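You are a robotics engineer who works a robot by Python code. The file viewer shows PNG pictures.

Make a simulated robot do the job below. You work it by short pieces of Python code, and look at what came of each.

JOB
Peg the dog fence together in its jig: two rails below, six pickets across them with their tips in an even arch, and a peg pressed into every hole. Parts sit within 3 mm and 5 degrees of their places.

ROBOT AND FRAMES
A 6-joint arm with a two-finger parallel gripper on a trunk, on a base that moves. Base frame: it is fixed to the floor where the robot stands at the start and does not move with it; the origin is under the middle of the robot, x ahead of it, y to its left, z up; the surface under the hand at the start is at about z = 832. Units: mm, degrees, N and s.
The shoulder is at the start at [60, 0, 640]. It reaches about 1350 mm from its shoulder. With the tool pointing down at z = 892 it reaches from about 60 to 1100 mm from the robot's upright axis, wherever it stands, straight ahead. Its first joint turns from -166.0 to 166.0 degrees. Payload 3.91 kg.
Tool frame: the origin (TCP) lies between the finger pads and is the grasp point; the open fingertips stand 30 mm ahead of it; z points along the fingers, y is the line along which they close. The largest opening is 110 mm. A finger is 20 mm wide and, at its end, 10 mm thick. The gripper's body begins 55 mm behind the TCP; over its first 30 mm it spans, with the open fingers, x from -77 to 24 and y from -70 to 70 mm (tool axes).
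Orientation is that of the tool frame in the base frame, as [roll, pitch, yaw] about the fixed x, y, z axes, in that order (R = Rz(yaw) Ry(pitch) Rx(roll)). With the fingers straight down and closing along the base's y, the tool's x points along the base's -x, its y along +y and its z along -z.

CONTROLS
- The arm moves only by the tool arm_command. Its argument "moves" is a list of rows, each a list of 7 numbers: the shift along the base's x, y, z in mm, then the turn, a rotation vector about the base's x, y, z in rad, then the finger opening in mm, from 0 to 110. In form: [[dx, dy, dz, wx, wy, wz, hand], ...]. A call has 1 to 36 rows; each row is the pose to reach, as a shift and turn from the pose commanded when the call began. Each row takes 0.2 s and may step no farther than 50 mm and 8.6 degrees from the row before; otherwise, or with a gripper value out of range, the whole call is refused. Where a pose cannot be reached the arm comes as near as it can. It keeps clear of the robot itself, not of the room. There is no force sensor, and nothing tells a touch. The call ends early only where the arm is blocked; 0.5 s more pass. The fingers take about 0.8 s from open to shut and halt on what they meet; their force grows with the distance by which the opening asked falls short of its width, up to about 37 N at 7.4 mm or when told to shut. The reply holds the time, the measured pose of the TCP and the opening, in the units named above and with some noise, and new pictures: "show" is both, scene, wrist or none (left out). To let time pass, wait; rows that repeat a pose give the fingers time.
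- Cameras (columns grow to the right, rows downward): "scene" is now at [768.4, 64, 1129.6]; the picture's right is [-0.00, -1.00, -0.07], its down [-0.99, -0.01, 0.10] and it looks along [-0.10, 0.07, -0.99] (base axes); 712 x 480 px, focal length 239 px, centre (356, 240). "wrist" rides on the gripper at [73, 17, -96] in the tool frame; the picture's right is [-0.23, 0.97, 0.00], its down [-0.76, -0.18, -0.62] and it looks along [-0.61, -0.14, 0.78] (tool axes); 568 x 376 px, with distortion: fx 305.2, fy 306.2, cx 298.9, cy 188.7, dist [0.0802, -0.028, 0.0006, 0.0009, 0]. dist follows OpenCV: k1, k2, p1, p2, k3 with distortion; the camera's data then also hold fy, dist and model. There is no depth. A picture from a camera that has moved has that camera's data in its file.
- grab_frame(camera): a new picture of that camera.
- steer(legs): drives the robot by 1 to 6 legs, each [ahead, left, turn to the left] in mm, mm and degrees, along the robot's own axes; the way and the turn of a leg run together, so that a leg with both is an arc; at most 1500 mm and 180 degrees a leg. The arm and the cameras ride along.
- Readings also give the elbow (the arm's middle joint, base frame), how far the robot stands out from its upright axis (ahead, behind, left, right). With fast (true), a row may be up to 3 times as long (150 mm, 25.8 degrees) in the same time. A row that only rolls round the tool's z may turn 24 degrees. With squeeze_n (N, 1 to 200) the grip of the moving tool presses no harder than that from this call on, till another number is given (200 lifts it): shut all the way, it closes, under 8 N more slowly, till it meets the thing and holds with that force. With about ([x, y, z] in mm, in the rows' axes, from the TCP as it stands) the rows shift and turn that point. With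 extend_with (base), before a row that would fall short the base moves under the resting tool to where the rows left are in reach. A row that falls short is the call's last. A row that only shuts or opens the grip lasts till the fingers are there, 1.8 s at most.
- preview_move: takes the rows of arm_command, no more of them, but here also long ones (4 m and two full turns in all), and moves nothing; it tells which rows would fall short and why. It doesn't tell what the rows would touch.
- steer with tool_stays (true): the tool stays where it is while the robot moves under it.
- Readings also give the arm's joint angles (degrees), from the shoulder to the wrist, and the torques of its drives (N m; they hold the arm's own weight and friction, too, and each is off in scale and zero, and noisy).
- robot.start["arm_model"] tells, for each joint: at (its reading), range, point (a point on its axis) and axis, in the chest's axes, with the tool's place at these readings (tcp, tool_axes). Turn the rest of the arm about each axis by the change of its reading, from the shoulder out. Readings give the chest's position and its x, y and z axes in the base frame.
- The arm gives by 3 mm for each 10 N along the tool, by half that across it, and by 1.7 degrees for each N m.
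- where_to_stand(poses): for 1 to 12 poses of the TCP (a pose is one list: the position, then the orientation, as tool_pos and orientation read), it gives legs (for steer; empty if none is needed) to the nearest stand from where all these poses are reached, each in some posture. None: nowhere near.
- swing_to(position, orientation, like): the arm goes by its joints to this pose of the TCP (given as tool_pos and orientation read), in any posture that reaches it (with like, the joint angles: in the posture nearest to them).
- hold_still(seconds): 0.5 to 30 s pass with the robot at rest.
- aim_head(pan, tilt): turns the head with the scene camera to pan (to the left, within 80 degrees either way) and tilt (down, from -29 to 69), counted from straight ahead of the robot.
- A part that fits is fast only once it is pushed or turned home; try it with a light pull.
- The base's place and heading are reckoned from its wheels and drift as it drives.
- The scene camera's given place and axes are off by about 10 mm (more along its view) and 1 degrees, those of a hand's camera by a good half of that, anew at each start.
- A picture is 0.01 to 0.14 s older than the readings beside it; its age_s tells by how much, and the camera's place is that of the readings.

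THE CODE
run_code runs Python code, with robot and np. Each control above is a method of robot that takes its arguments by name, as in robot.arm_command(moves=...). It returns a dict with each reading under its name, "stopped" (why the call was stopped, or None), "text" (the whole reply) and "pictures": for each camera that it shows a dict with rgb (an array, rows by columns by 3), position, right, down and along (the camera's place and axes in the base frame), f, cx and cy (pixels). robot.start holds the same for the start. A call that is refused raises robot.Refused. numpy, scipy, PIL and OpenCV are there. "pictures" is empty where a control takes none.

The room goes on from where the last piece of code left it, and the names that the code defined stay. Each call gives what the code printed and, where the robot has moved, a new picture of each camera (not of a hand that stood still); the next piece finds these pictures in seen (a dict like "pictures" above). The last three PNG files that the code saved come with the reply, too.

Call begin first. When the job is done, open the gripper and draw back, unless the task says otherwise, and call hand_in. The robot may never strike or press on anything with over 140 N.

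Request:
begin()

```text
The code runs in /workdir/runs/start0.
time_s: 0.0
tool_pos: [669.2, 55.9, 1107.3]
orientation: [180.0, 0.0, 179.9]
finger_gap: 110.1
joint angles: [-5.3, 1.8, 0.0, 84.4, -0.1, 93.7, 5.4]
joint torques: [-3.25, -23.52, -2.4, -20.08, -0.04, -0.26, -0.24]
elbow: [121.8, 7.9, 1229.7]
robot x, y, heading: [1.0, -0.5, -0.1]
stands out: [792.0, 305.0, 305.0, 305.0]
chest position: [61.4, 0.6, 639.1]
chest axes: [[1.0, 0.0, -0.0032], [0.0, 1.0, -0.0002], [0.0032, 0.0002, 1.0]]
head pan, tilt: [4.2, 5.8]
at 0 s; pictures: scene, wrist
```

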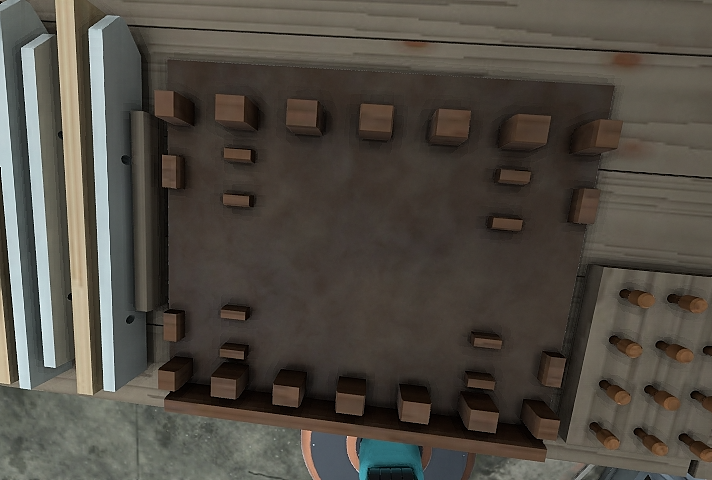

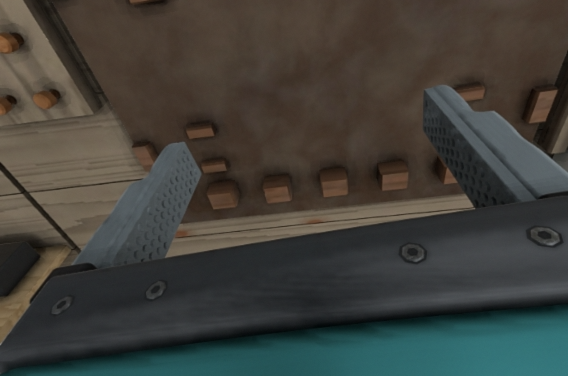

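```python
import json
s=robot.start
for k,v in s.items():
    if k=='pictures':
        for c,p in v.items():
            print(c,{kk:(vv if kk!='rgb' else vv.shape) for kk,vv in p.items()})
    else: print(k,v)
from PIL import Image
im=Image.fromarray(s['pictures']['scene']['rgb']); im.resize((im.width*2,im.height*2),Image.LANCZOS).save('s.png')
print([m for m in dir(robot) if not m.startswith('_')])
```

```text
stopped None
text time_s: 0.0
tool_pos: [669.2, 55.9, 1107.3]
orientation: [180.0, 0.0, 179.9]
finger_gap: 110.1
joint angles: [-5.3, 1.8, 0.0, 84.4, -0.1, 93.7, 5.4]
joint torques: [-3.25, -23.52, -2.4, -20.08, -0.04, -0.26, -0.24]
elbow: [121.8, 7.9, 1229.7]
robot x, y, heading: [1.0, -0.5, -0.1]
stands out: [792.0, 305.0, 305.0, 305.0]
chest position: [61.4, 0.6, 639.1]
chest axes: [[1.0, 0.0, -0.0032], [0.0, 1.0, -0.0002], [0.0032, 0.0002, 1.0]]
head pan, tilt: [4.2, 5.8]
time_s 0.0
tool_pos [669.2, 55.9, 1107.3]
orientation [180.0, 0.0, 179.9]
finger_gap 110.1
joint angles [-5.3, 1.8, 0.0, 84.4, -0.1, 93.7, 5.4]
joint torques [-3.25, -23.52, -2.4, -20.08, -0.04, -0.26, -0.24]
elbow [121.8, 7.9, 1229.7]
robot x, y, heading [1.0, -0.5, -0.1]
stands out [792.0, 305.0, 305.0, 305.0]
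chest position [61.4, 0.6, 639.1]
chest axes [[1.0, 0.0, -0.0032], [0.0, 1.0, -0.0002], [0.0032, 0.0002, 1.0]]
head pan, tilt [4.2, 5.8]
scene {'position': array([ 768.4,   64. , 1129.6]), 'right': array([-0.0013, -0.9974, -0.0727]), 'down': array([-0.995 , -0.006 ,  0.1001]), 'along': array([-0.1002,  0.0724, -0.9923]), 'f': 238.6, 'cx': 356.0, 'cy': 240.0, 'age_s': 0.106, 'rgb': (480, 712, 3)}
wrist {'position': array([ 598. ,   74.6, 1202.6]), 'right': array([2.280e-01, 9.736e-01, 4.000e-04]), 'down': array([ 0.7615, -0.1786,  0.623 ]), 'along': array([ 0.6067, -0.1418, -0.7822]), 'f': 305.2, 'cx': 298.9, 'cy': 188.7, 'fy': 306.2, 'dist': array([ 0.0802, -0.028 ,  0.0006,  0.0009,  0.    ]), 'model': 'radial', 'age_s': 0.105, 'rgb': (376, 568, 3)}
arm_model {'at': [-5.29, 1.78, 0.0, 84.36, -0.05, 93.66, 5.37], 'range': [[-164.0, 164.0], [-84.0, 118.0], [0.0, 0.0], [2.0, 147.0], [-164.0, 164.0], [-115.0, 115.0], [-172.0, 172.0]], 'point': [[-1.5, -0.1, -149.3], [-2.0, -0.1, 0.7], [2.9, 0.3, 178.5], [60.5, 5.7, 592.0], [231.1, 21.5, 650.4], [600.7, 55.8, 676.6], [601.2, 55.8, 606.6]], 'axis': [[0.0032, 0.0002, -1.0], [-0.0923, 0.9957, -0.0001], [0.0, 0.0, 0.0], [-0.0923, 0.9957, -0.0001], [0.9933, 0.0921, 0.0704], [-0.0922, 0.9957, -0.001], [0.0067, -0.0004, -1.0]], 'slides': [False, False, False, False, False, False, False], 'tcp': [602.1, 55.7, 471.7], 'tool_axes': [[-1.0, 0.0014, -0.0067], [0.0014, 1.0, -0.0004], [0.0067, -0.0004, -1.0]]}
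['Refused', 'start']
at 0 s; pictures: s.png
```

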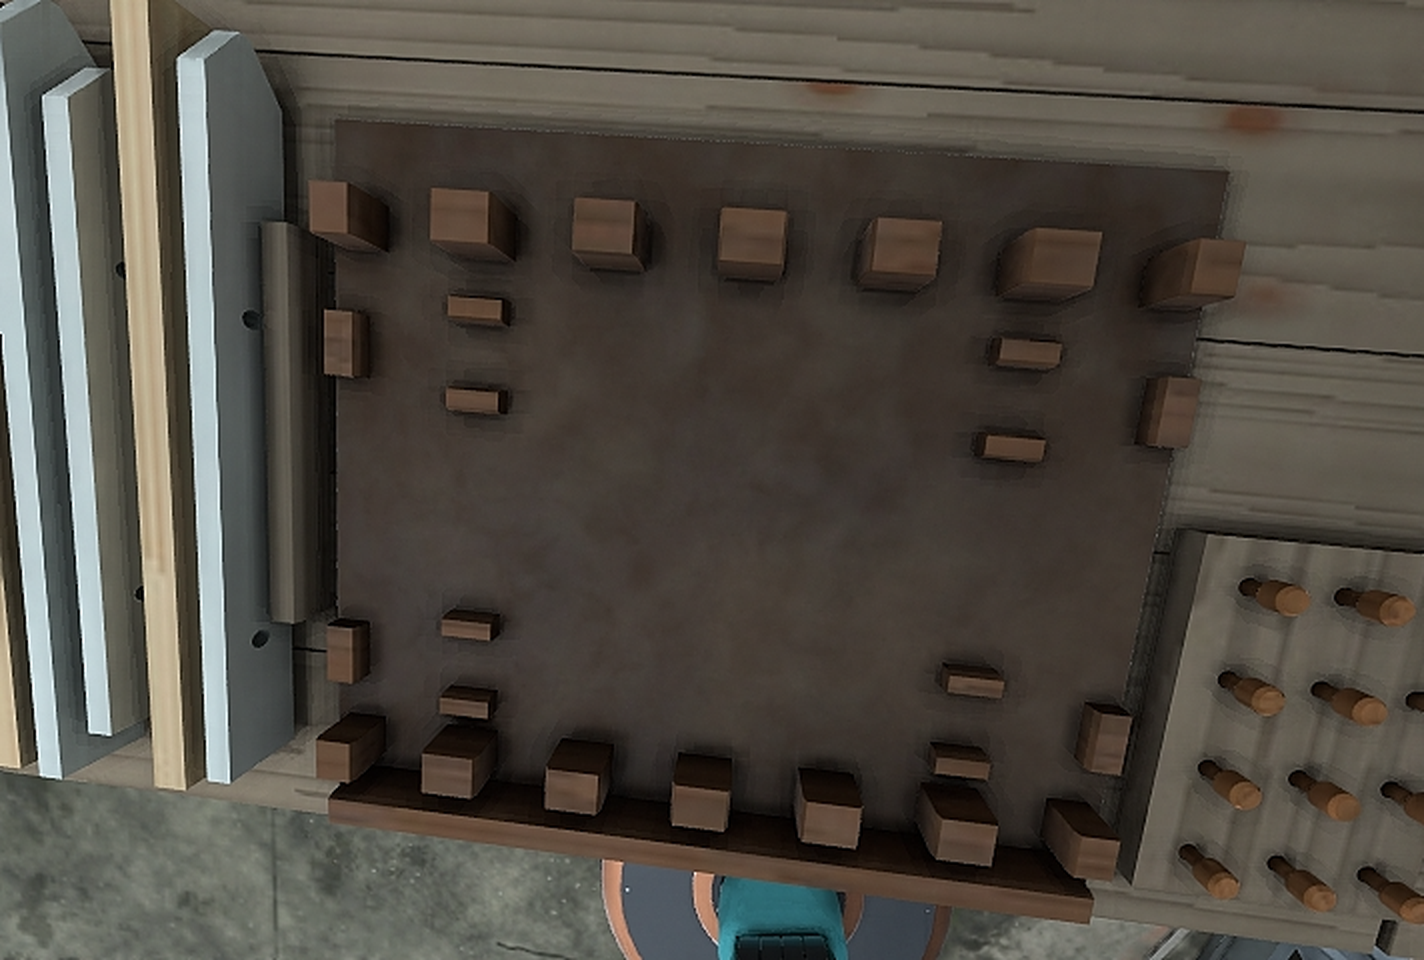

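```python
import time, cv2
from scipy.spatial.transform import Rotation as Rot
r=robot.arm_command(moves=[[0,0,50,0,0,0,110],[0,0,100,0,0,0,110]],show='both')
print(r['text'])
for c,p in r['pictures'].items():
    print(c,{kk:(vv if kk!='rgb' else vv.shape) for kk,vv in p.items()})
```

```text
time_s: 1.0
tool_pos: [670.4, 55.1, 1206.6]
orientation: [180.0, 0.0, 179.9]
finger_gap: 110.1
joint angles: [-5.2, 4.4, 0.0, 70.6, -0.1, 104.8, 5.3]
joint torques: [-3.43, -24.45, -2.45, -19.61, -0.01, -0.3, -0.2]
elbow: [150.3, 6.0, 1229.1]
joints allow a turn about the tool's z of: [150.0, -160.0]
robot x, y, heading: [1.0, -0.5, -0.1]
stands out: [792.0, 305.0, 305.0, 305.0]
chest position: [61.5, 0.6, 639.1]
chest axes: [[1.0, 0.0, -0.0032], [0.0, 1.0, -0.0002], [0.0032, 0.0002, 1.0]]
head pan, tilt: [4.2, 5.8]
scene {'position': array([ 769.1,   63.2, 1230. ]), 'right': array([-0.0014, -0.9974, -0.0726]), 'down': array([-0.995 , -0.0059,  0.0997]), 'along': array([-0.0999,  0.0724, -0.9924]), 'f': 238.6, 'cx': 356.0, 'cy': 240.0, 'age_s': 0.108, 'rgb': (480, 712, 3)}
wrist {'position': array([ 598.3,   73.4, 1303.3]), 'right': array([ 0.2275,  0.9738, -0.002 ]), 'down': array([ 0.7611, -0.1765,  0.6241]), 'along': array([ 0.6074, -0.1435, -0.7814]), 'f': 305.2, 'cx': 298.9, 'cy': 188.7, 'fy': 306.2, 'dist': array([ 0.0802, -0.028 ,  0.0006,  0.0009,  0.    ]), 'model': 'radial', 'age_s': 0.108, 'rgb': (376, 568, 3)}
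at 1 s; pictures: scene, wrist
```

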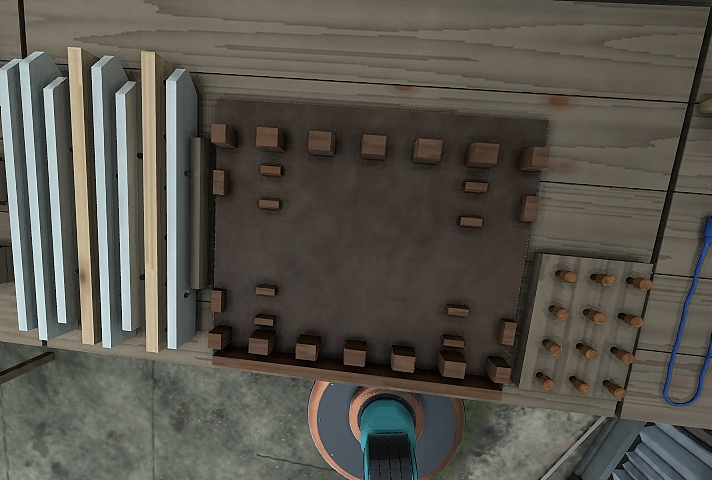

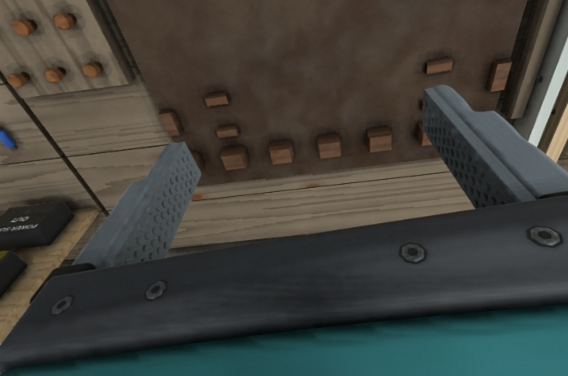

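```python
import pickle, os
R0=Rot.from_euler('xyz',[180,0,180],degrees=True).as_matrix()
def Rof(o): return Rot.from_euler('xyz',o,degrees=True).as_matrix()
def rv(v): return Rot.from_rotvec(np.radians(v)).as_matrix()
class S: pass
st=S(); st.p=np.array([669.8,55.5,1207.0]); st.R=Rof([180,0,179.9]); st.g=110; st.last=r
LOG=[]
def logpics(r,tag=''):
    for c,p in r['pictures'].items():
        LOG.append(dict(cam=c,pic=p,tp=np.array(r['tool_pos']),tR=Rof(r['orientation']),cp=st.p.copy(),cR=st.R.copy(),head=r.get('head pan, tilt'),tag=tag,gap=r['finger_gap']))
    return len(LOG)-1
def brief(r):
    print('t',r['time_s'],'pos',r['tool_pos'],'ori',r['orientation'],'gap',r['finger_gap'],'stopped',r['stopped'],'| err',np.round(np.array(r['tool_pos'])-st.p,1),'q',r['joint angles'])
def mkrows(wps,step=40,astep=7):
    rows=[];p0=st.p.copy();Rc=st.R.copy();g0=st.g
    for w in wps:
        p,R,g=w[:3]; stp=w[3] if len(w)>3 else step
        p=p0 if p is None else np.array(p,float); R=Rc if R is None else R; g=g0 if g is None else g
        d=Rot.from_matrix(R@Rc.T).as_rotvec()
        n=max(1,int(np.ceil(np.linalg.norm(p-p0)/stp-1e-9)),int(np.ceil(np.degrees(np.linalg.norm(d))/astep)))
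        for i in range(1,n+1):
            rows.append((p0+(p-p0)*i/n,Rot.from_rotvec(d*i/n).as_matrix()@Rc,g))
        p0,Rc,g0=p,R,g
    return rows
def rel(rows): return [list(map(float,p-st.p))+list(map(float,Rot.from_matrix(R@st.R.T).as_rotvec()))+[float(g)] for p,R,g in rows]
def run(wps,step=40,astep=7,show=None,quiet=False,tag='',**kw):
    rows=mkrows(wps,step,astep)
    while rows:
        ch,rows=rows[:36],rows[36:]
        a=dict(moves=rel(ch),**kw)
        if show and not rows: a['show']=show
        r=robot.arm_command(**a); st.last=r
        st.p,st.R,st.g=ch[-1][0].copy(),ch[-1][1].copy(),ch[-1][2]
        if r['stopped']:
            print('STOPPED',r['text']); st.p=np.array(r['tool_pos']); st.R=Rof(r['orientation']); raise RuntimeError('stopped')
    if show: logpics(r,tag)
    if not quiet: brief(r)
    return r
def go(p=None,R=None,g=None,**kw): return run([(p,R,g)],**kw)
def prev(wps):
    rows=[(np.array(w[0],float),w[1],st.g) for w in wps]
    return robot.preview_move(moves=rel(rows))['text']
def save(img,name,s=2,box=None):
    im=Image.fromarray(img)
    if box: im=im.crop(box)
    im.resize((int(im.width*s),int(im.height*s)),Image.BICUBIC).save(name)
logpics(robot.start);logpics(r)
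r=go([620,380,1207],R0,show='both')
save(r['pictures']['scene']['rgb'],'a.png')
print(len(LOG))
```

```text
t 4.1 pos [618.4, 380.4, 1205.8] ori [-179.9, 0.0, 179.9] gap 110.1 stopped None | err [-1.6  0.4 -1.2] q [-34.5, 11.1, 0.0, 62.3, -0.1, 106.5, 34.5]
6
at 4 s; pictures: scene, wrist, a.png
```

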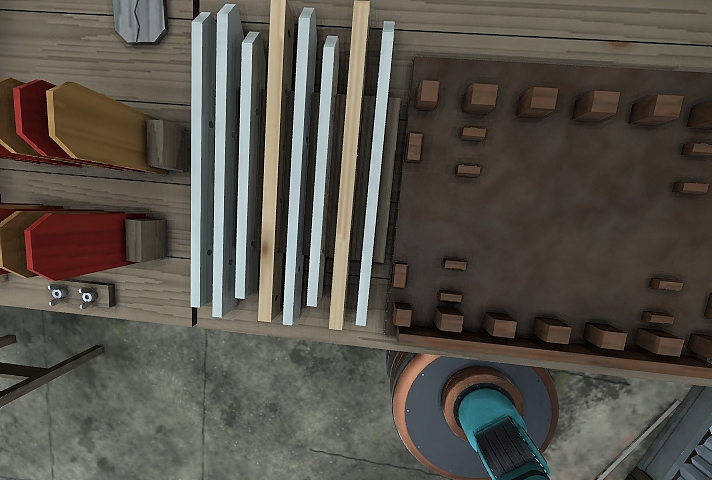

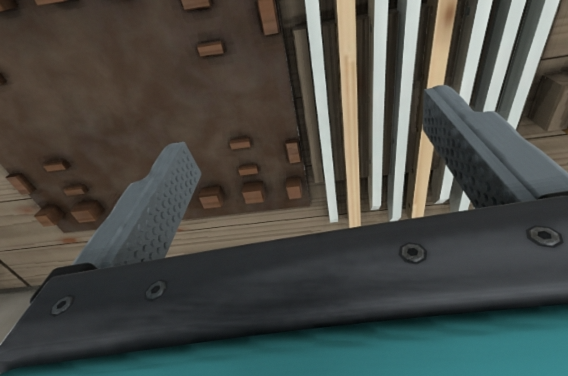

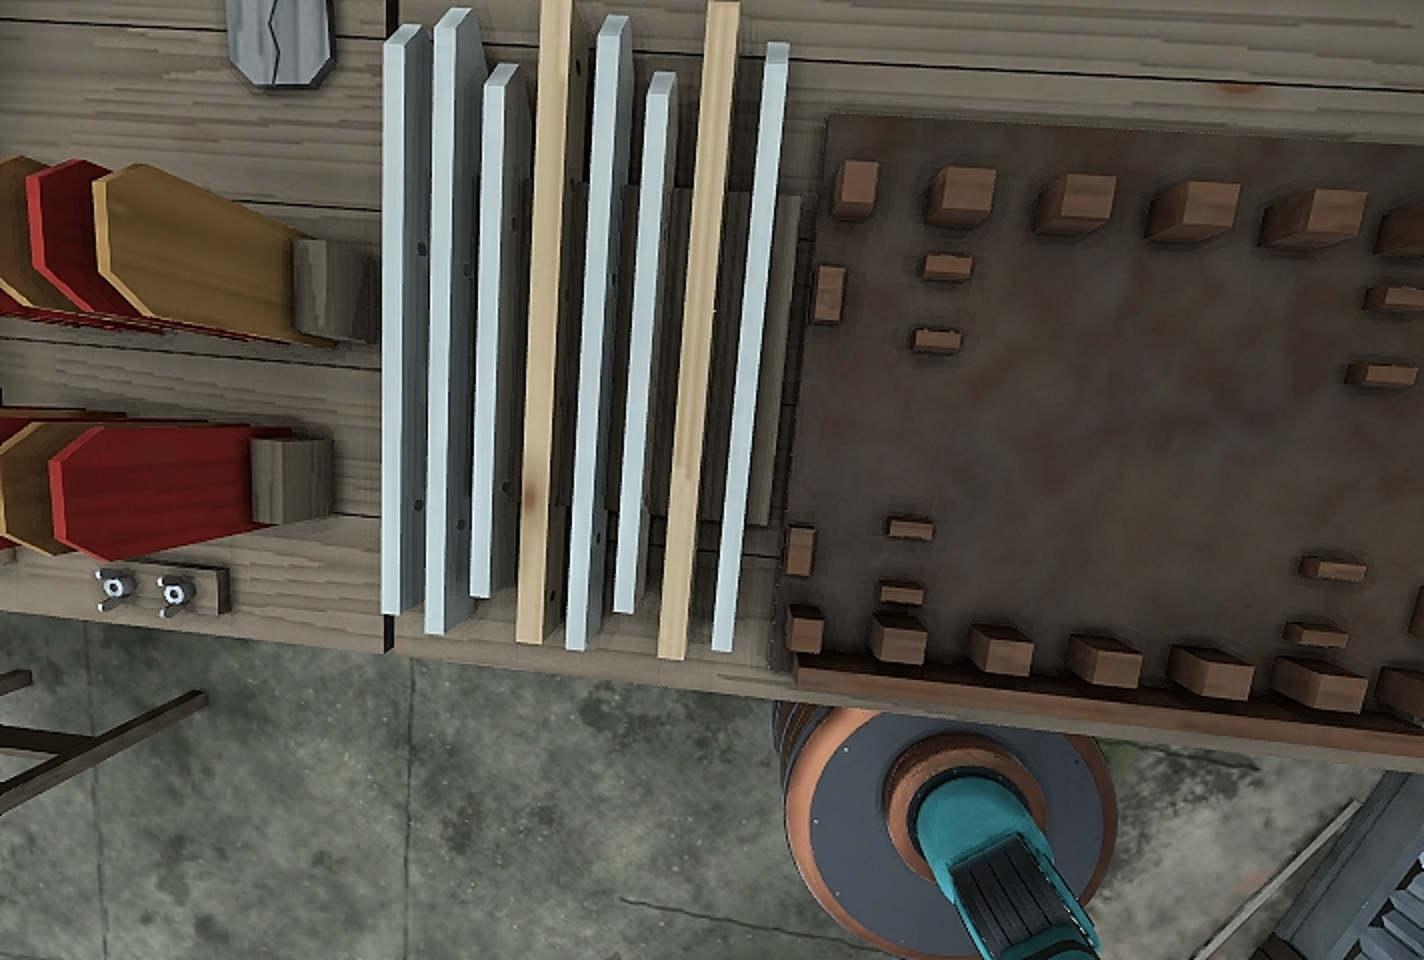

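```python
r=go([620,200,1380],R0,show='both'); save(r['pictures']['scene']['rgb'],'a.png')
r=go([620,-250,1250],R0,show='both'); save(r['pictures']['scene']['rgb'],'b.png')
print(len(LOG))
```

```text
t 5.6 pos [617.7, 294.7, 1286.4] ori [180.0, 0.5, 179.9] gap 110.1 stopped None | err [ -2.3  94.7 -93.6] q [-27.9, 10.3, 0.0, 53.8, -0.2, 115.2, 27.9]
t 9.0 pos [616.1, -155.9, 1159.1] ori [180.0, 0.5, 179.9] gap 110.1 stopped None | err [ -3.9  94.1 -90.9] q [15.7, -0.6, 0.0, 81.4, 0.3, 98.6, -15.6]
10
at 9 s; pictures: scene, wrist, a.png, b.png
```

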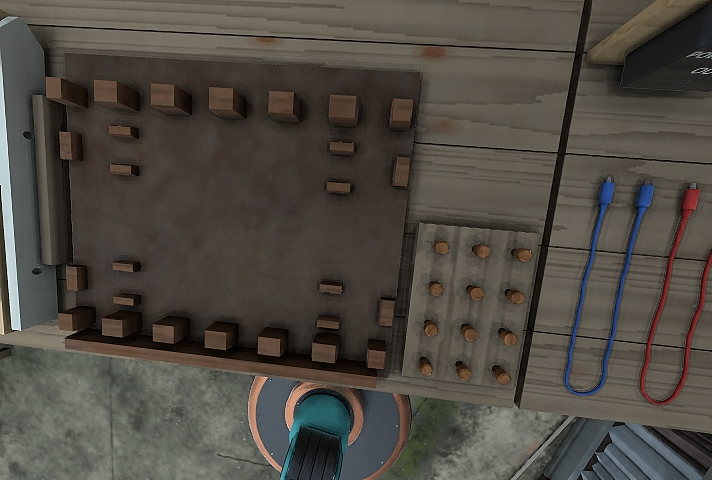

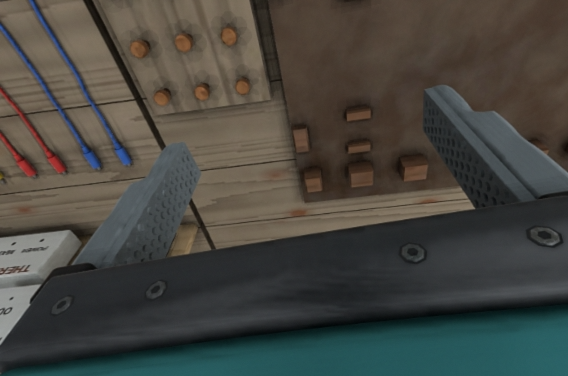

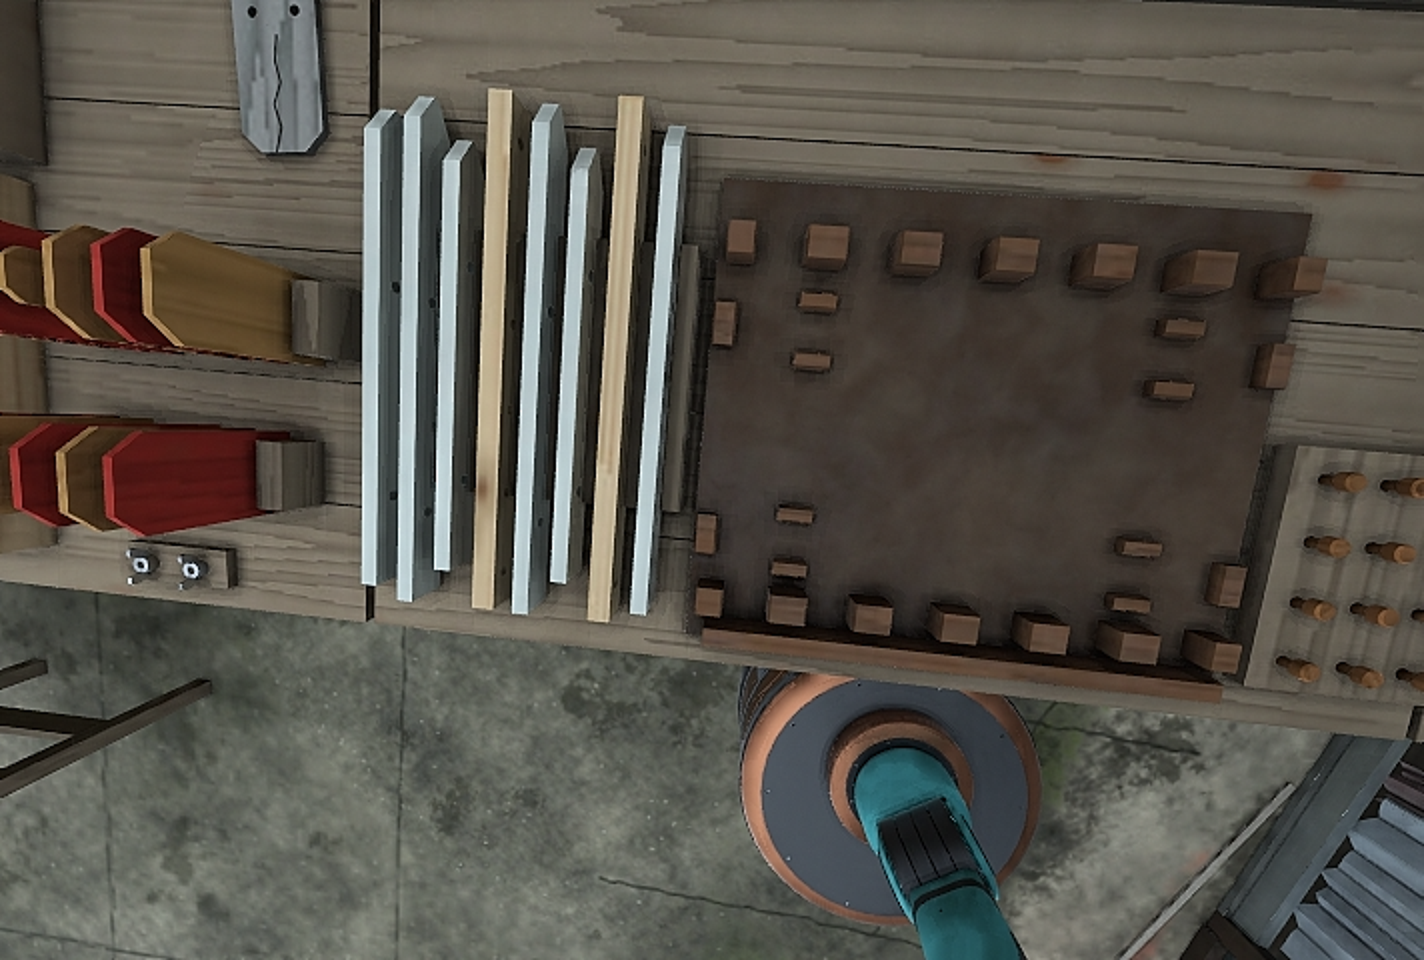

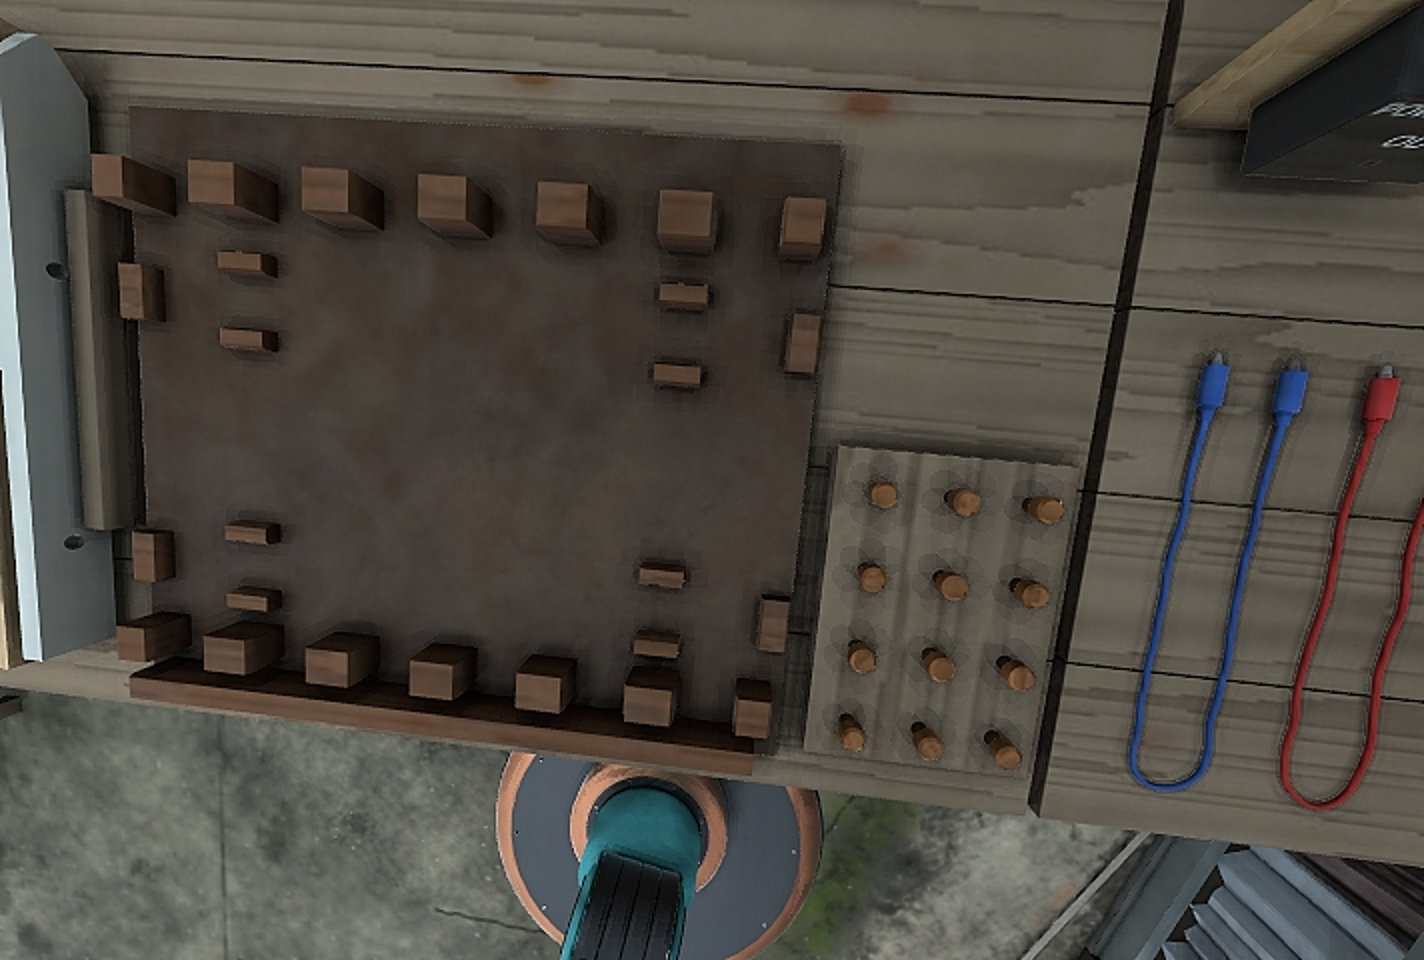

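```python
def meas(n=4):
    P=[];Q=[];G=[];J=[];T=[]
    for i in range(n):
        r=robot.hold_still(seconds=0.5); P.append(r['tool_pos']);Q.append(Rof(r['orientation']));G.append(r['finger_gap']);J.append(r['joint angles']);T.append(r['joint torques'])
    st.last=r; st.P=np.array(P); st.J=np.array(J); st.T=np.array(T); st.G=np.array(G)
    return np.mean(P,0),Rot.from_matrix(np.array(Q)).mean().as_matrix()
def sync(n=6):
    st.p,st.R=meas(n)
def run(wps,step=40,astep=7,show=None,quiet=False,tag='',tol=5,**kw):
    rows=mkrows(wps,step,astep)
    while rows:
        ch,rows=rows[:36],rows[36:]
        a=dict(moves=rel(ch),**kw)
        if show and not rows: a['show']=show
        r=robot.arm_command(**a); st.last=r
        st.p,st.R,st.g=ch[-1][0].copy(),ch[-1][1].copy(),ch[-1][2]
        e=np.linalg.norm(np.array(r['tool_pos'])-st.p); ea=np.degrees(Rot.from_matrix(Rof(r['orientation'])@st.R.T).magnitude())
        first=r['text'].split('\n')
        extra=[l for l in first if not any(l.startswith(k) for k in ['time_s','tool_pos','orientation','finger_gap','joint','elbow','robot x','stands out','chest','head pan'])]
        if extra: print('NOTE',extra)
        if r['stopped'] or e>tol or ea>3:
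            print('PROBLEM',e,ea,r['text']); st.want=(st.p.copy(),st.R.copy()); st.p=np.array(r['tool_pos']); st.R=Rof(r['orientation']); raise RuntimeError('stopped/short')
    if show: logpics(r,tag)
    if not quiet: brief(r)
    return r
sync(10); print(st.P, st.J, st.T, st.G); print(st.p, Rot.from_matrix(st.R).as_euler('xyz',degrees=True))
print(st.last['text'])
```

```text
[[ 617.  -155.8 1159.2]
 [ 617.  -155.8 1159.3]
 [ 617.  -155.9 1159.3]
 [ 617.  -155.9 1159.3]
 [ 617.  -155.9 1159.3]
 [ 617.  -155.9 1159.3]
 [ 617.  -155.9 1159.3]
 [ 617.  -155.9 1159.3]
 [ 617.  -155.9 1159.3]
 [ 617.  -155.9 1159.3]] [[ 15.6  -0.6   0.   81.4   0.3  98.6 -15.5]
 [ 15.7  -0.6   0.   81.4   0.3  98.6 -15.5]
 [ 15.7  -0.6   0.   81.4   0.3  98.6 -15.5]
 [ 15.7  -0.6   0.   81.4   0.3  98.6 -15.5]
 [ 15.7  -0.6   0.   81.4   0.3  98.6 -15.5]
 [ 15.7  -0.6   0.   81.4   0.3  98.6 -15.5]
 [ 15.7  -0.6   0.   81.4   0.3  98.6 -15.5]
 [ 15.7  -0.6   0.   81.4   0.3  98.6 -15.5]
 [ 15.7  -0.6   0.   81.4   0.3  98.6 -15.5]
 [ 15.7  -0.6   0.   81.4   0.3  98.6 -15.5]] [[-3.210e+00 -2.085e+01 -2.210e+00 -1.970e+01  5.000e-02 -3.600e-01
  -2.100e-01]
 [-2.820e+00 -2.069e+01 -2.410e+00 -1.981e+01  2.000e-02 -2.700e-01
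  -2.700e-01]
 [-2.690e+00 -2.106e+01 -2.080e+00 -1.980e+01 -1.000e-02 -2.900e-01
  -1.900e-01]
 [-3.030e+00 -2.078e+01 -2.150e+00 -2.000e+01 -5.000e-02 -2.600e-01
  -2.500e-01]
 [-3.120e+00 -2.068e+01 -1.700e+00 -1.985e+01 -1.000e-02 -3.200e-01
  -2.800e-01]
 [-2.870e+00 -2.081e+01 -2.420e+00 -1.991e+01  3.000e-02 -3.400e-01
  -2.800e-01]
 [-3.290e+00 -2.083e+01 -2.520e+00 -2.028e+01  5.000e-02 -3.000e-01
  -2.400e-01]
 [-3.320e+00 -2.068e+01 -2.460e+00 -2.009e+01 -5.000e-02 -2.900e-01
  -2.800e-01]
 [-2.800e+00 -2.119e+01 -2.300e+00 -2.035e+01 -1.000e-02 -3.000e-01
  -2.600e-01]
 [-2.770e+00 -2.095e+01 -2.240e+00 -2.023e+01  4.000e-02 -2.500e-01
  -3.000e-01]] [110.1 110.1 110.1 110.1 110.1 110.1 110.1 110.1 110.1 110.1]
[ 617.   -155.88 1159.29] [180.    0.5 179.9]
time_s: 14.1
tool_pos: [617.0, -155.9, 1159.3]
orientation: [180.0, 0.5, 179.9]
finger_gap: 110.1
joint angles: [15.7, -0.6, 0.0, 81.4, 0.3, 98.6, -15.5]
joint torques: [-2.77, -20.95, -2.24, -20.23, 0.04, -0.25, -0.3]
elbow: [95.4, -9.8, 1232.0]
robot x, y, heading: [1.0, -0.5, -0.1]
stands out: [739.0, 305.0, 305.0, 305.0]
chest position: [62.2, 0.2, 639.4]
chest axes: [[1.0, 0.0, -0.0029], [0.0, 1.0, 0.0005], [0.0029, -0.0005, 1.0]]
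head pan, tilt: [4.2, 5.8]
at 14 s; pictures: scene, wrist
```

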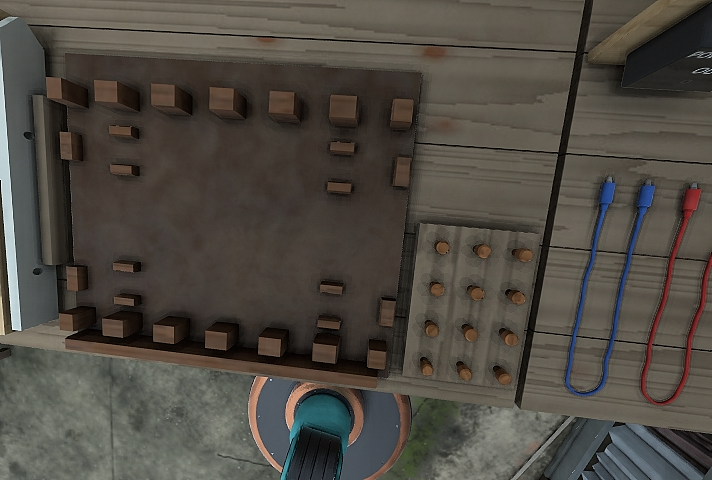

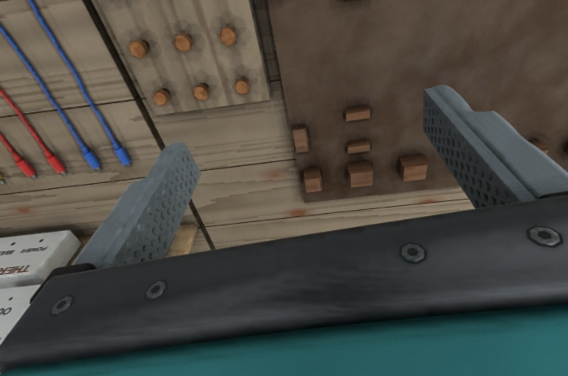

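```python
r=go([640,50,1100],R0)
def camtool(r,c='scene'):
    p=r['pictures'][c]; R=Rof(r['orientation']); t=np.array(r['tool_pos'])
    return np.round(R.T@(p['position']-t),1),np.round(R.T@p['right'],3),np.round(R.T@p['down'],3),np.round(R.T@p['along'],3)
for i,(pa,ti) in enumerate([(0,69),(60,30),(0,-29)]):
    r=robot.aim_head(pan=pa,tilt=ti); logpics(r); print(r['head pan, tilt'],r['time_s'],r['stands out'],camtool(r)); save(r['pictures']['scene']['rgb'],'abc'[i]+'.png',1.3)
r=robot.aim_head(pan=0,tilt=0); logpics(r); print(r['head pan, tilt'],r['stands out'],camtool(r))
```

```text
t 16.6 pos [641.9, 51.4, 1099.4] ori [179.7, -0.2, 179.9] gap 110.1 stopped None | err [ 1.9  1.4 -0.6] q [-5.0, -1.0, 0.0, 88.1, 0.3, 92.8, 5.1]
[2.7, 29.5] 17.8 [752.0, 305.0, 305.0, 305.0] (array([-54.8,   4.8, -26.2]), array([ 0.   , -0.999,  0.046]), array([ 0.871, -0.023, -0.491]), array([0.492, 0.041, 0.87 ]))
[60.1, 30.0] 19.5 [752.0, 305.0, 305.0, 305.0] (array([-54. ,  89.7, -78.1]), array([-0.   , -0.499,  0.866]), array([ 0.867, -0.433, -0.249]), array([0.499, 0.751, 0.433]))
[0.0, -28.6] 21.2 [805.0, 305.0, 305.0, 305.0] (array([-1.57e+02, -1.00e-01, -4.95e+01]), array([ 0., -1., -0.]), array([0.878, 0.   , 0.479]), array([-0.479, -0.   ,  0.878]))
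[0.0, 0.1] [768.0, 305.0, 305.0, 305.0] (array([-1.097e+02, -1.000e-01, -2.480e+01]), array([ 0., -1., -0.]), array([ 1.,  0., -0.]), array([ 0., -0.,  1.]))
at 23 s; pictures: scene, wrist, a.png, b.png, c.png
```

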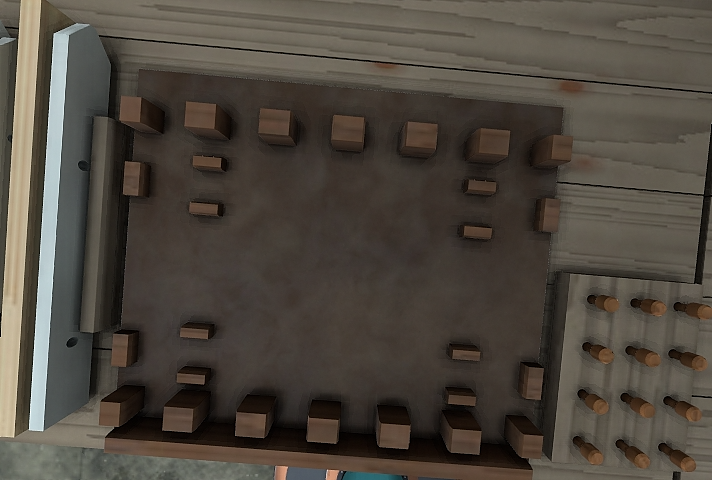

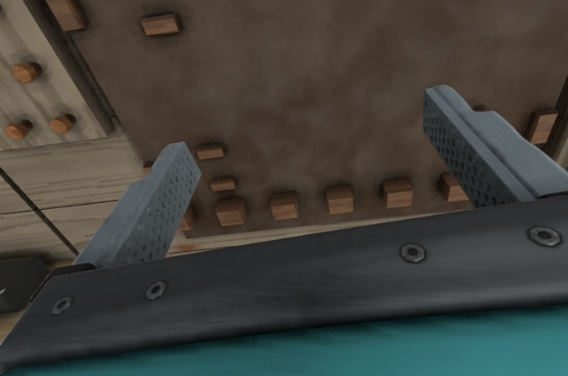

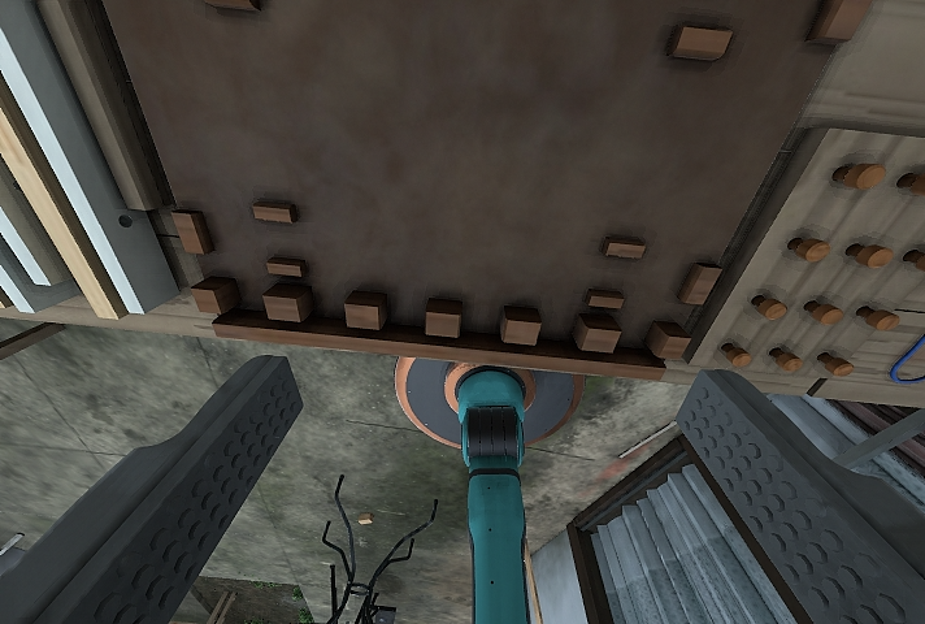

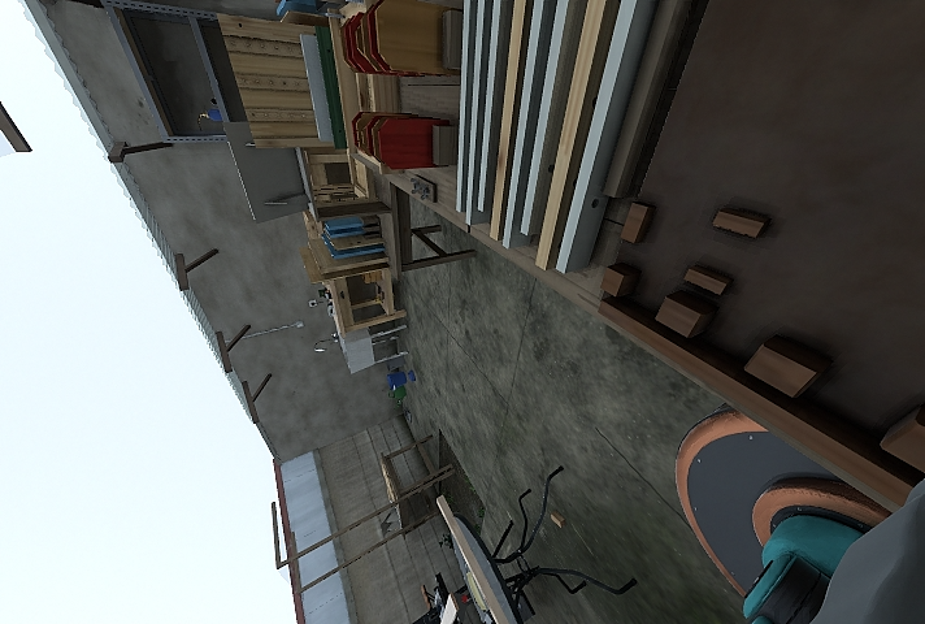

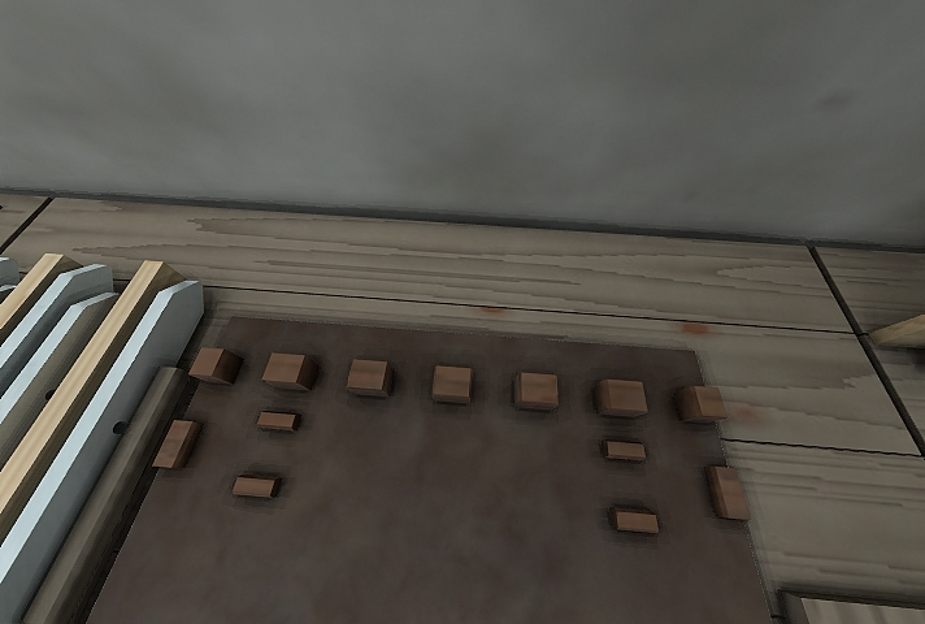

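```python
def Ryaw(yaw,pitch=0,roll=0):
    # yaw about base z applied to the straight-down pose; pitch/roll are leans about base y / x
    return rv([0,0,yaw])@rv([0,pitch,0])@rv([roll,0,0])@R0
def settle(p=None,R=None,n=2):
    # nudge the command so that the measured pose equals the wanted one
    p=st.p.copy() if p is None else np.array(p,float); R=st.R.copy() if R is None else R
    for i in range(n):
        sync(2)
        if np.linalg.norm(st.p-p)<0.25 and np.degrees(Rot.from_matrix(st.R@R.T).magnitude())<0.12: break
        go(p,R,quiet=True)
    sync(1)
def snap(tag='',cams=('scene','wrist')):
    out=[]
    robot.hold_still(seconds=0.6)
    for c in cams:
        r=robot.grab_frame(camera=c)
        if 'tool_pos' not in r:
            h=robot.hold_still(seconds=0.5); h['pictures']=r['pictures']; r=h
        out.append(logpics(r,tag))
    return out
settle([640,50,1100],R0); print(st.p,Rot.from_matrix(st.R).as_euler('xyz',degrees=True))
r=robot.grab_frame(camera='scene'); print(r.keys())
CAL=[]
for p,yw in [([640,50,1100],0),([680,50,1050],45),([700,0,1050],90)]:
    go(p,Ryaw(yw)); i=snap('cal'); CAL+=i
    L=LOG[i[0]]; print(np.round(L['tR'].T@(L['pic']['position']-L['tp']),1))
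```

```text
[ 642.3   50.8 1099.4] [179.8  -0.3 179.9]
dict_keys(['stopped', 'text', 'taken', 'pictures'])
t 27.0 pos [640.5, 50.0, 1099.2] ori [179.8, 0.1, 179.9] gap 110.1 stopped None | err [ 0.5  0.  -0.8] q [-4.9, -1.2, 0.0, 88.4, 0.2, 92.5, 5.0]
[-109.5   -0.   -25.1]
t 30.5 pos [680.1, 51.0, 1049.7] ori [179.7, 0.1, -134.7] gap 110.1 stopped None | err [ 0.1  1.  -0.3] q [-4.6, 2.2, 0.0, 89.9, 0.1, 87.8, -40.8]
[-1.086e+02  1.000e-01 -2.450e+01]
t 34.0 pos [699.4, -0.5, 1049.3] ori [179.9, 0.2, -90.0] gap 110.1 stopped None | err [-0.6 -0.5 -0.7] q [0.1, 3.9, 0.0, 87.9, 0.2, 88.1, -90.3]
[-109.8    0.5  -24.3]
at 36 s; pictures: scene, wrist
```

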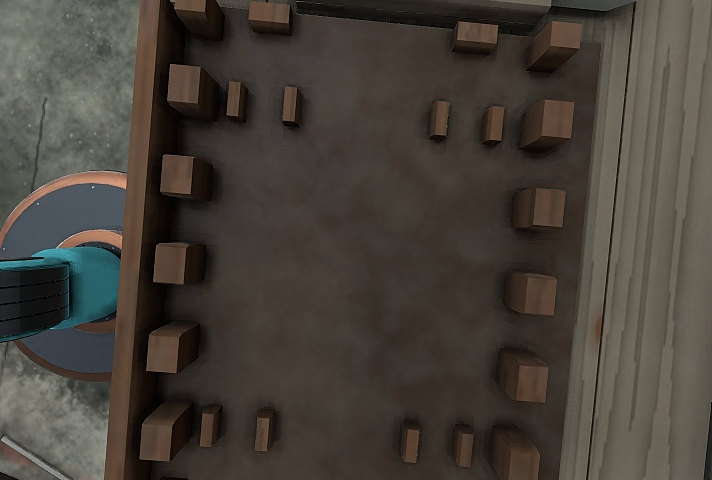

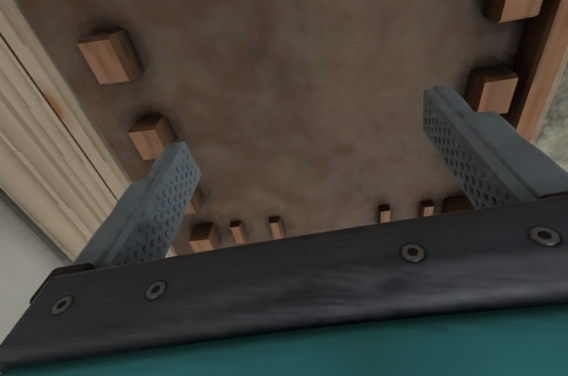

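```python
views=[([700,-100,1050],90,0,0),([720,50,1080],135,0,0),([650,150,1050],45,0,0),([620,150,1030],0,0,0),([620,-60,1030],0,0,0),([600,-300,1030],0,0,0),([680,-200,1050],-45,0,0),([720,50,1050],-90,0,0),([720,250,1080],-90,0,0),([750,100,1080],-135,0,0),([680,100,1050],-60,0,15),([600,50,1030],0,-20,0),([680,50,1030],0,25,0),([620,50,1030],0,0,25),([620,100,1030],0,0,-25),([620,300,1100],0,0,0),([620,420,1120],0,0,0)]
for p,yw,pi,ro in views:
    go(p,Ryaw(yw,pi,ro)); i=snap('cal'); CAL+=i
    L=LOG[i[0]];W=LOG[i[1]]
    Rs=np.array([L['pic'][k] for k in('right','down','along')]).T
    print(i,np.round(L['tR'].T@(L['pic']['position']-L['tp']),1),np.round(W['tR'].T@(W['pic']['position']-W['tp']),1),np.round(Rs.T@(W['pic']['position']-L['pic']['position']),1))
```

```text
t 37.1 pos [699.2, -102.1, 1049.0] ori [179.9, 0.2, -90.1] gap 110.1 stopped None | err [-0.8 -2.1 -1. ] q [9.2, 4.8, 0.0, 86.9, 0.2, 88.3, -99.1]
[20, 21] [-109.8    0.   -25. ] [ 73.  16. -96.] [-16.4 182.9 -70.7]
t 41.4 pos [719.4, 50.8, 1078.7] ori [179.8, -0.1, -44.8] gap 110.1 stopped None | err [-0.6  0.8 -1.3] q [-4.3, 6.4, 0.0, 81.7, -0.1, 91.8, -130.9]
[22, 23] [-108.8    0.9  -26.1] [ 73.7  16.1 -97.6] [-15.3 182.3 -71.7]
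t 46.1 pos [648.0, 150.9, 1048.2] ori [180.0, 0.0, -135.0] gap 110.1 stopped None | err [-2.   0.9 -1.8] q [-14.4, 0.8, 0.0, 91.5, 0.0, 87.5, -30.6]
[24, 25] [-109.7   -0.7  -25. ] [ 71.9  15.4 -95.6] [-16.2 181.7 -70.4]
t 49.5 pos [618.2, 149.7, 1029.1] ori [179.9, 0.0, 179.9] gap 110.1 stopped None | err [-1.8 -0.3 -0.9] q [-15.0, -1.9, 0.0, 96.5, 0.1, 85.2, 15.1]
[26, 27] [-111.     0.3  -24.4] [ 70.3  16.3 -96.4] [-16.  181.4 -71.6]
t 53.4 pos [617.2, -60.8, 1029.4] ori [179.9, 0.0, -180.0] gap 110.1 stopped None | err [-2.8 -0.8 -0.6] q [6.2, -3.6, 0.0, 98.2, 0.1, 85.4, -6.2]
[28, 29] [-110.3    1.1  -25.5] [ 70.3  19.  -98.4] [-18.  180.7 -72.5]
t 56.9 pos [600.6, -298.6, 1027.4] ori [179.7, 0.0, -180.0] gap 110.1 stopped None | err [ 0.6  1.4 -2.6] q [29.0, 1.8, 0.0, 92.5, 0.3, 85.6, -29.1]
[30, 31] [-109.4   -0.8  -24.3] [ 72.1  17.4 -96.4] [-18.4 181.6 -71.8]
t 60.4 pos [679.5, -199.1, 1049.5] ori [-179.8, 0.4, 135.2] gap 110.1 stopped None | err [-0.5  0.9 -0.5] q [17.8, 5.1, 0.0, 86.6, -0.2, 88.0, 27.0]
[32, 33] [-111.2   -0.2  -23.5] [ 70.4  18.  -96.2] [-18.1 182.  -71.7]
t 64.6 pos [719.3, 49.0, 1046.7] ori [-179.8, 0.4, 90.2] gap 110.1 stopped None | err [-0.7 -1.  -3.3] q [-4.5, 6.2, 0.0, 85.5, -0.5, 88.4, 94.2]
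[34, 35] [-109.     0.8  -25.1] [ 74.4  18.9 -96.2] [-18.3 183.3 -71.1]
t 67.9 pos [720.3, 248.9, 1077.2] ori [-179.8, 0.3, 90.2] gap 110.1 stopped None | err [ 0.3 -1.1 -2.8] q [-20.9, 10.9, 0.0, 76.3, -0.3, 92.8, 110.7]
[36, 37] [-1.087e+02  1.000e-01 -2.480e+01] [ 74.3  17.8 -96.6] [-17.9 183.1 -71.5]
t 71.4 pos [748.7, 100.3, 1078.3] ori [180.0, 0.4, 45.2] gap 110.1 stopped None | err [-1.3  0.3 -1.7] q [-8.3, 9.9, 0.0, 77.4, -0.2, 92.7, 143.2]
[38, 39] [-109.3    0.5  -23.6] [ 74.4  17.4 -95.7] [-16.8 183.8 -71.8]
t 75.7 pos [678.4, 101.4, 1048.1] ori [165.1, 0.2, 120.0] gap 110.1 stopped None | err [-1.6  1.4 -1.9] q [-7.4, -2.0, 0.0, 95.3, 5.7, 72.8, 66.3]
[40, 41] [-111.3    0.   -25.7] [ 70.9  19.  -96.3] [-19.3 182.1 -70.6]
t 79.4 pos [599.3, 51.4, 1028.1] ori [-179.8, 20.3, -179.8] gap 110.1 stopped None | err [-0.7  1.4 -1.9] q [-6.3, -12.2, 0.0, 107.7, -2.6, 64.3, 6.8]
[42, 43] [-110.3   -0.4  -25.5] [ 71.2  16.  -96.8] [-16.6 181.5 -71.2]
t 83.0 pos [678.4, 49.9, 1029.8] ori [-179.8, -24.9, -179.7] gap 110.1 stopped None | err [-1.6 -0.1 -0.2] q [-4.1, 10.5, 0.0, 83.8, 1.6, 110.3, 4.2]
[44, 45] [-110.5    0.4  -25.6] [ 71.7  17.1 -98.1] [-16.1 182.4 -72.3]
t 86.3 pos [620.6, 51.0, 1028.2] ori [155.0, 0.1, 179.9] gap 110.1 stopped None | err [ 0.6  1.  -1.8] q [3.8, -3.5, 0.0, 100.2, 25.1, 85.3, -6.4]
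[46, 47] [-110.2    0.2  -24.5] [ 72.   18.4 -94.8] [-18.  182.2 -70.1]
t 89.9 pos [620.6, 101.1, 1029.8] ori [-155.1, 0.3, -179.8] gap 110.1 stopped None | err [ 0.6  1.1 -0.2] q [-18.6, -1.0, 0.0, 97.5, -23.7, 91.3, 19.6]
[48, 49] [-108.1   -0.4  -24.3] [ 72.6  16.7 -97.1] [-17.  180.9 -72.7]
t 93.2 pos [620.3, 299.3, 1098.9] ori [-179.6, 0.1, -179.8] gap 110.1 stopped None | err [ 0.3 -0.7 -1.1] q [-28.3, 4.1, 0.0, 82.5, -0.4, 93.3, 28.1]
[50, 51] [-109.     0.3  -24.4] [ 72.   17.2 -94.9] [-16.8 181.  -70.6]
t 96.2 pos [618.1, 420.8, 1118.9] ori [-179.9, 0.2, -179.8] gap 110.1 stopped None | err [-1.9  0.8 -1.1] q [-37.1, 10.8, 0.0, 72.1, -0.2, 96.7, 36.9]
[52, 53] [-110.1    0.2  -24.1] [ 70.8  17.4 -95.3] [-17.1 181.  -71.1]
at 98 s; pictures: scene, wrist
```

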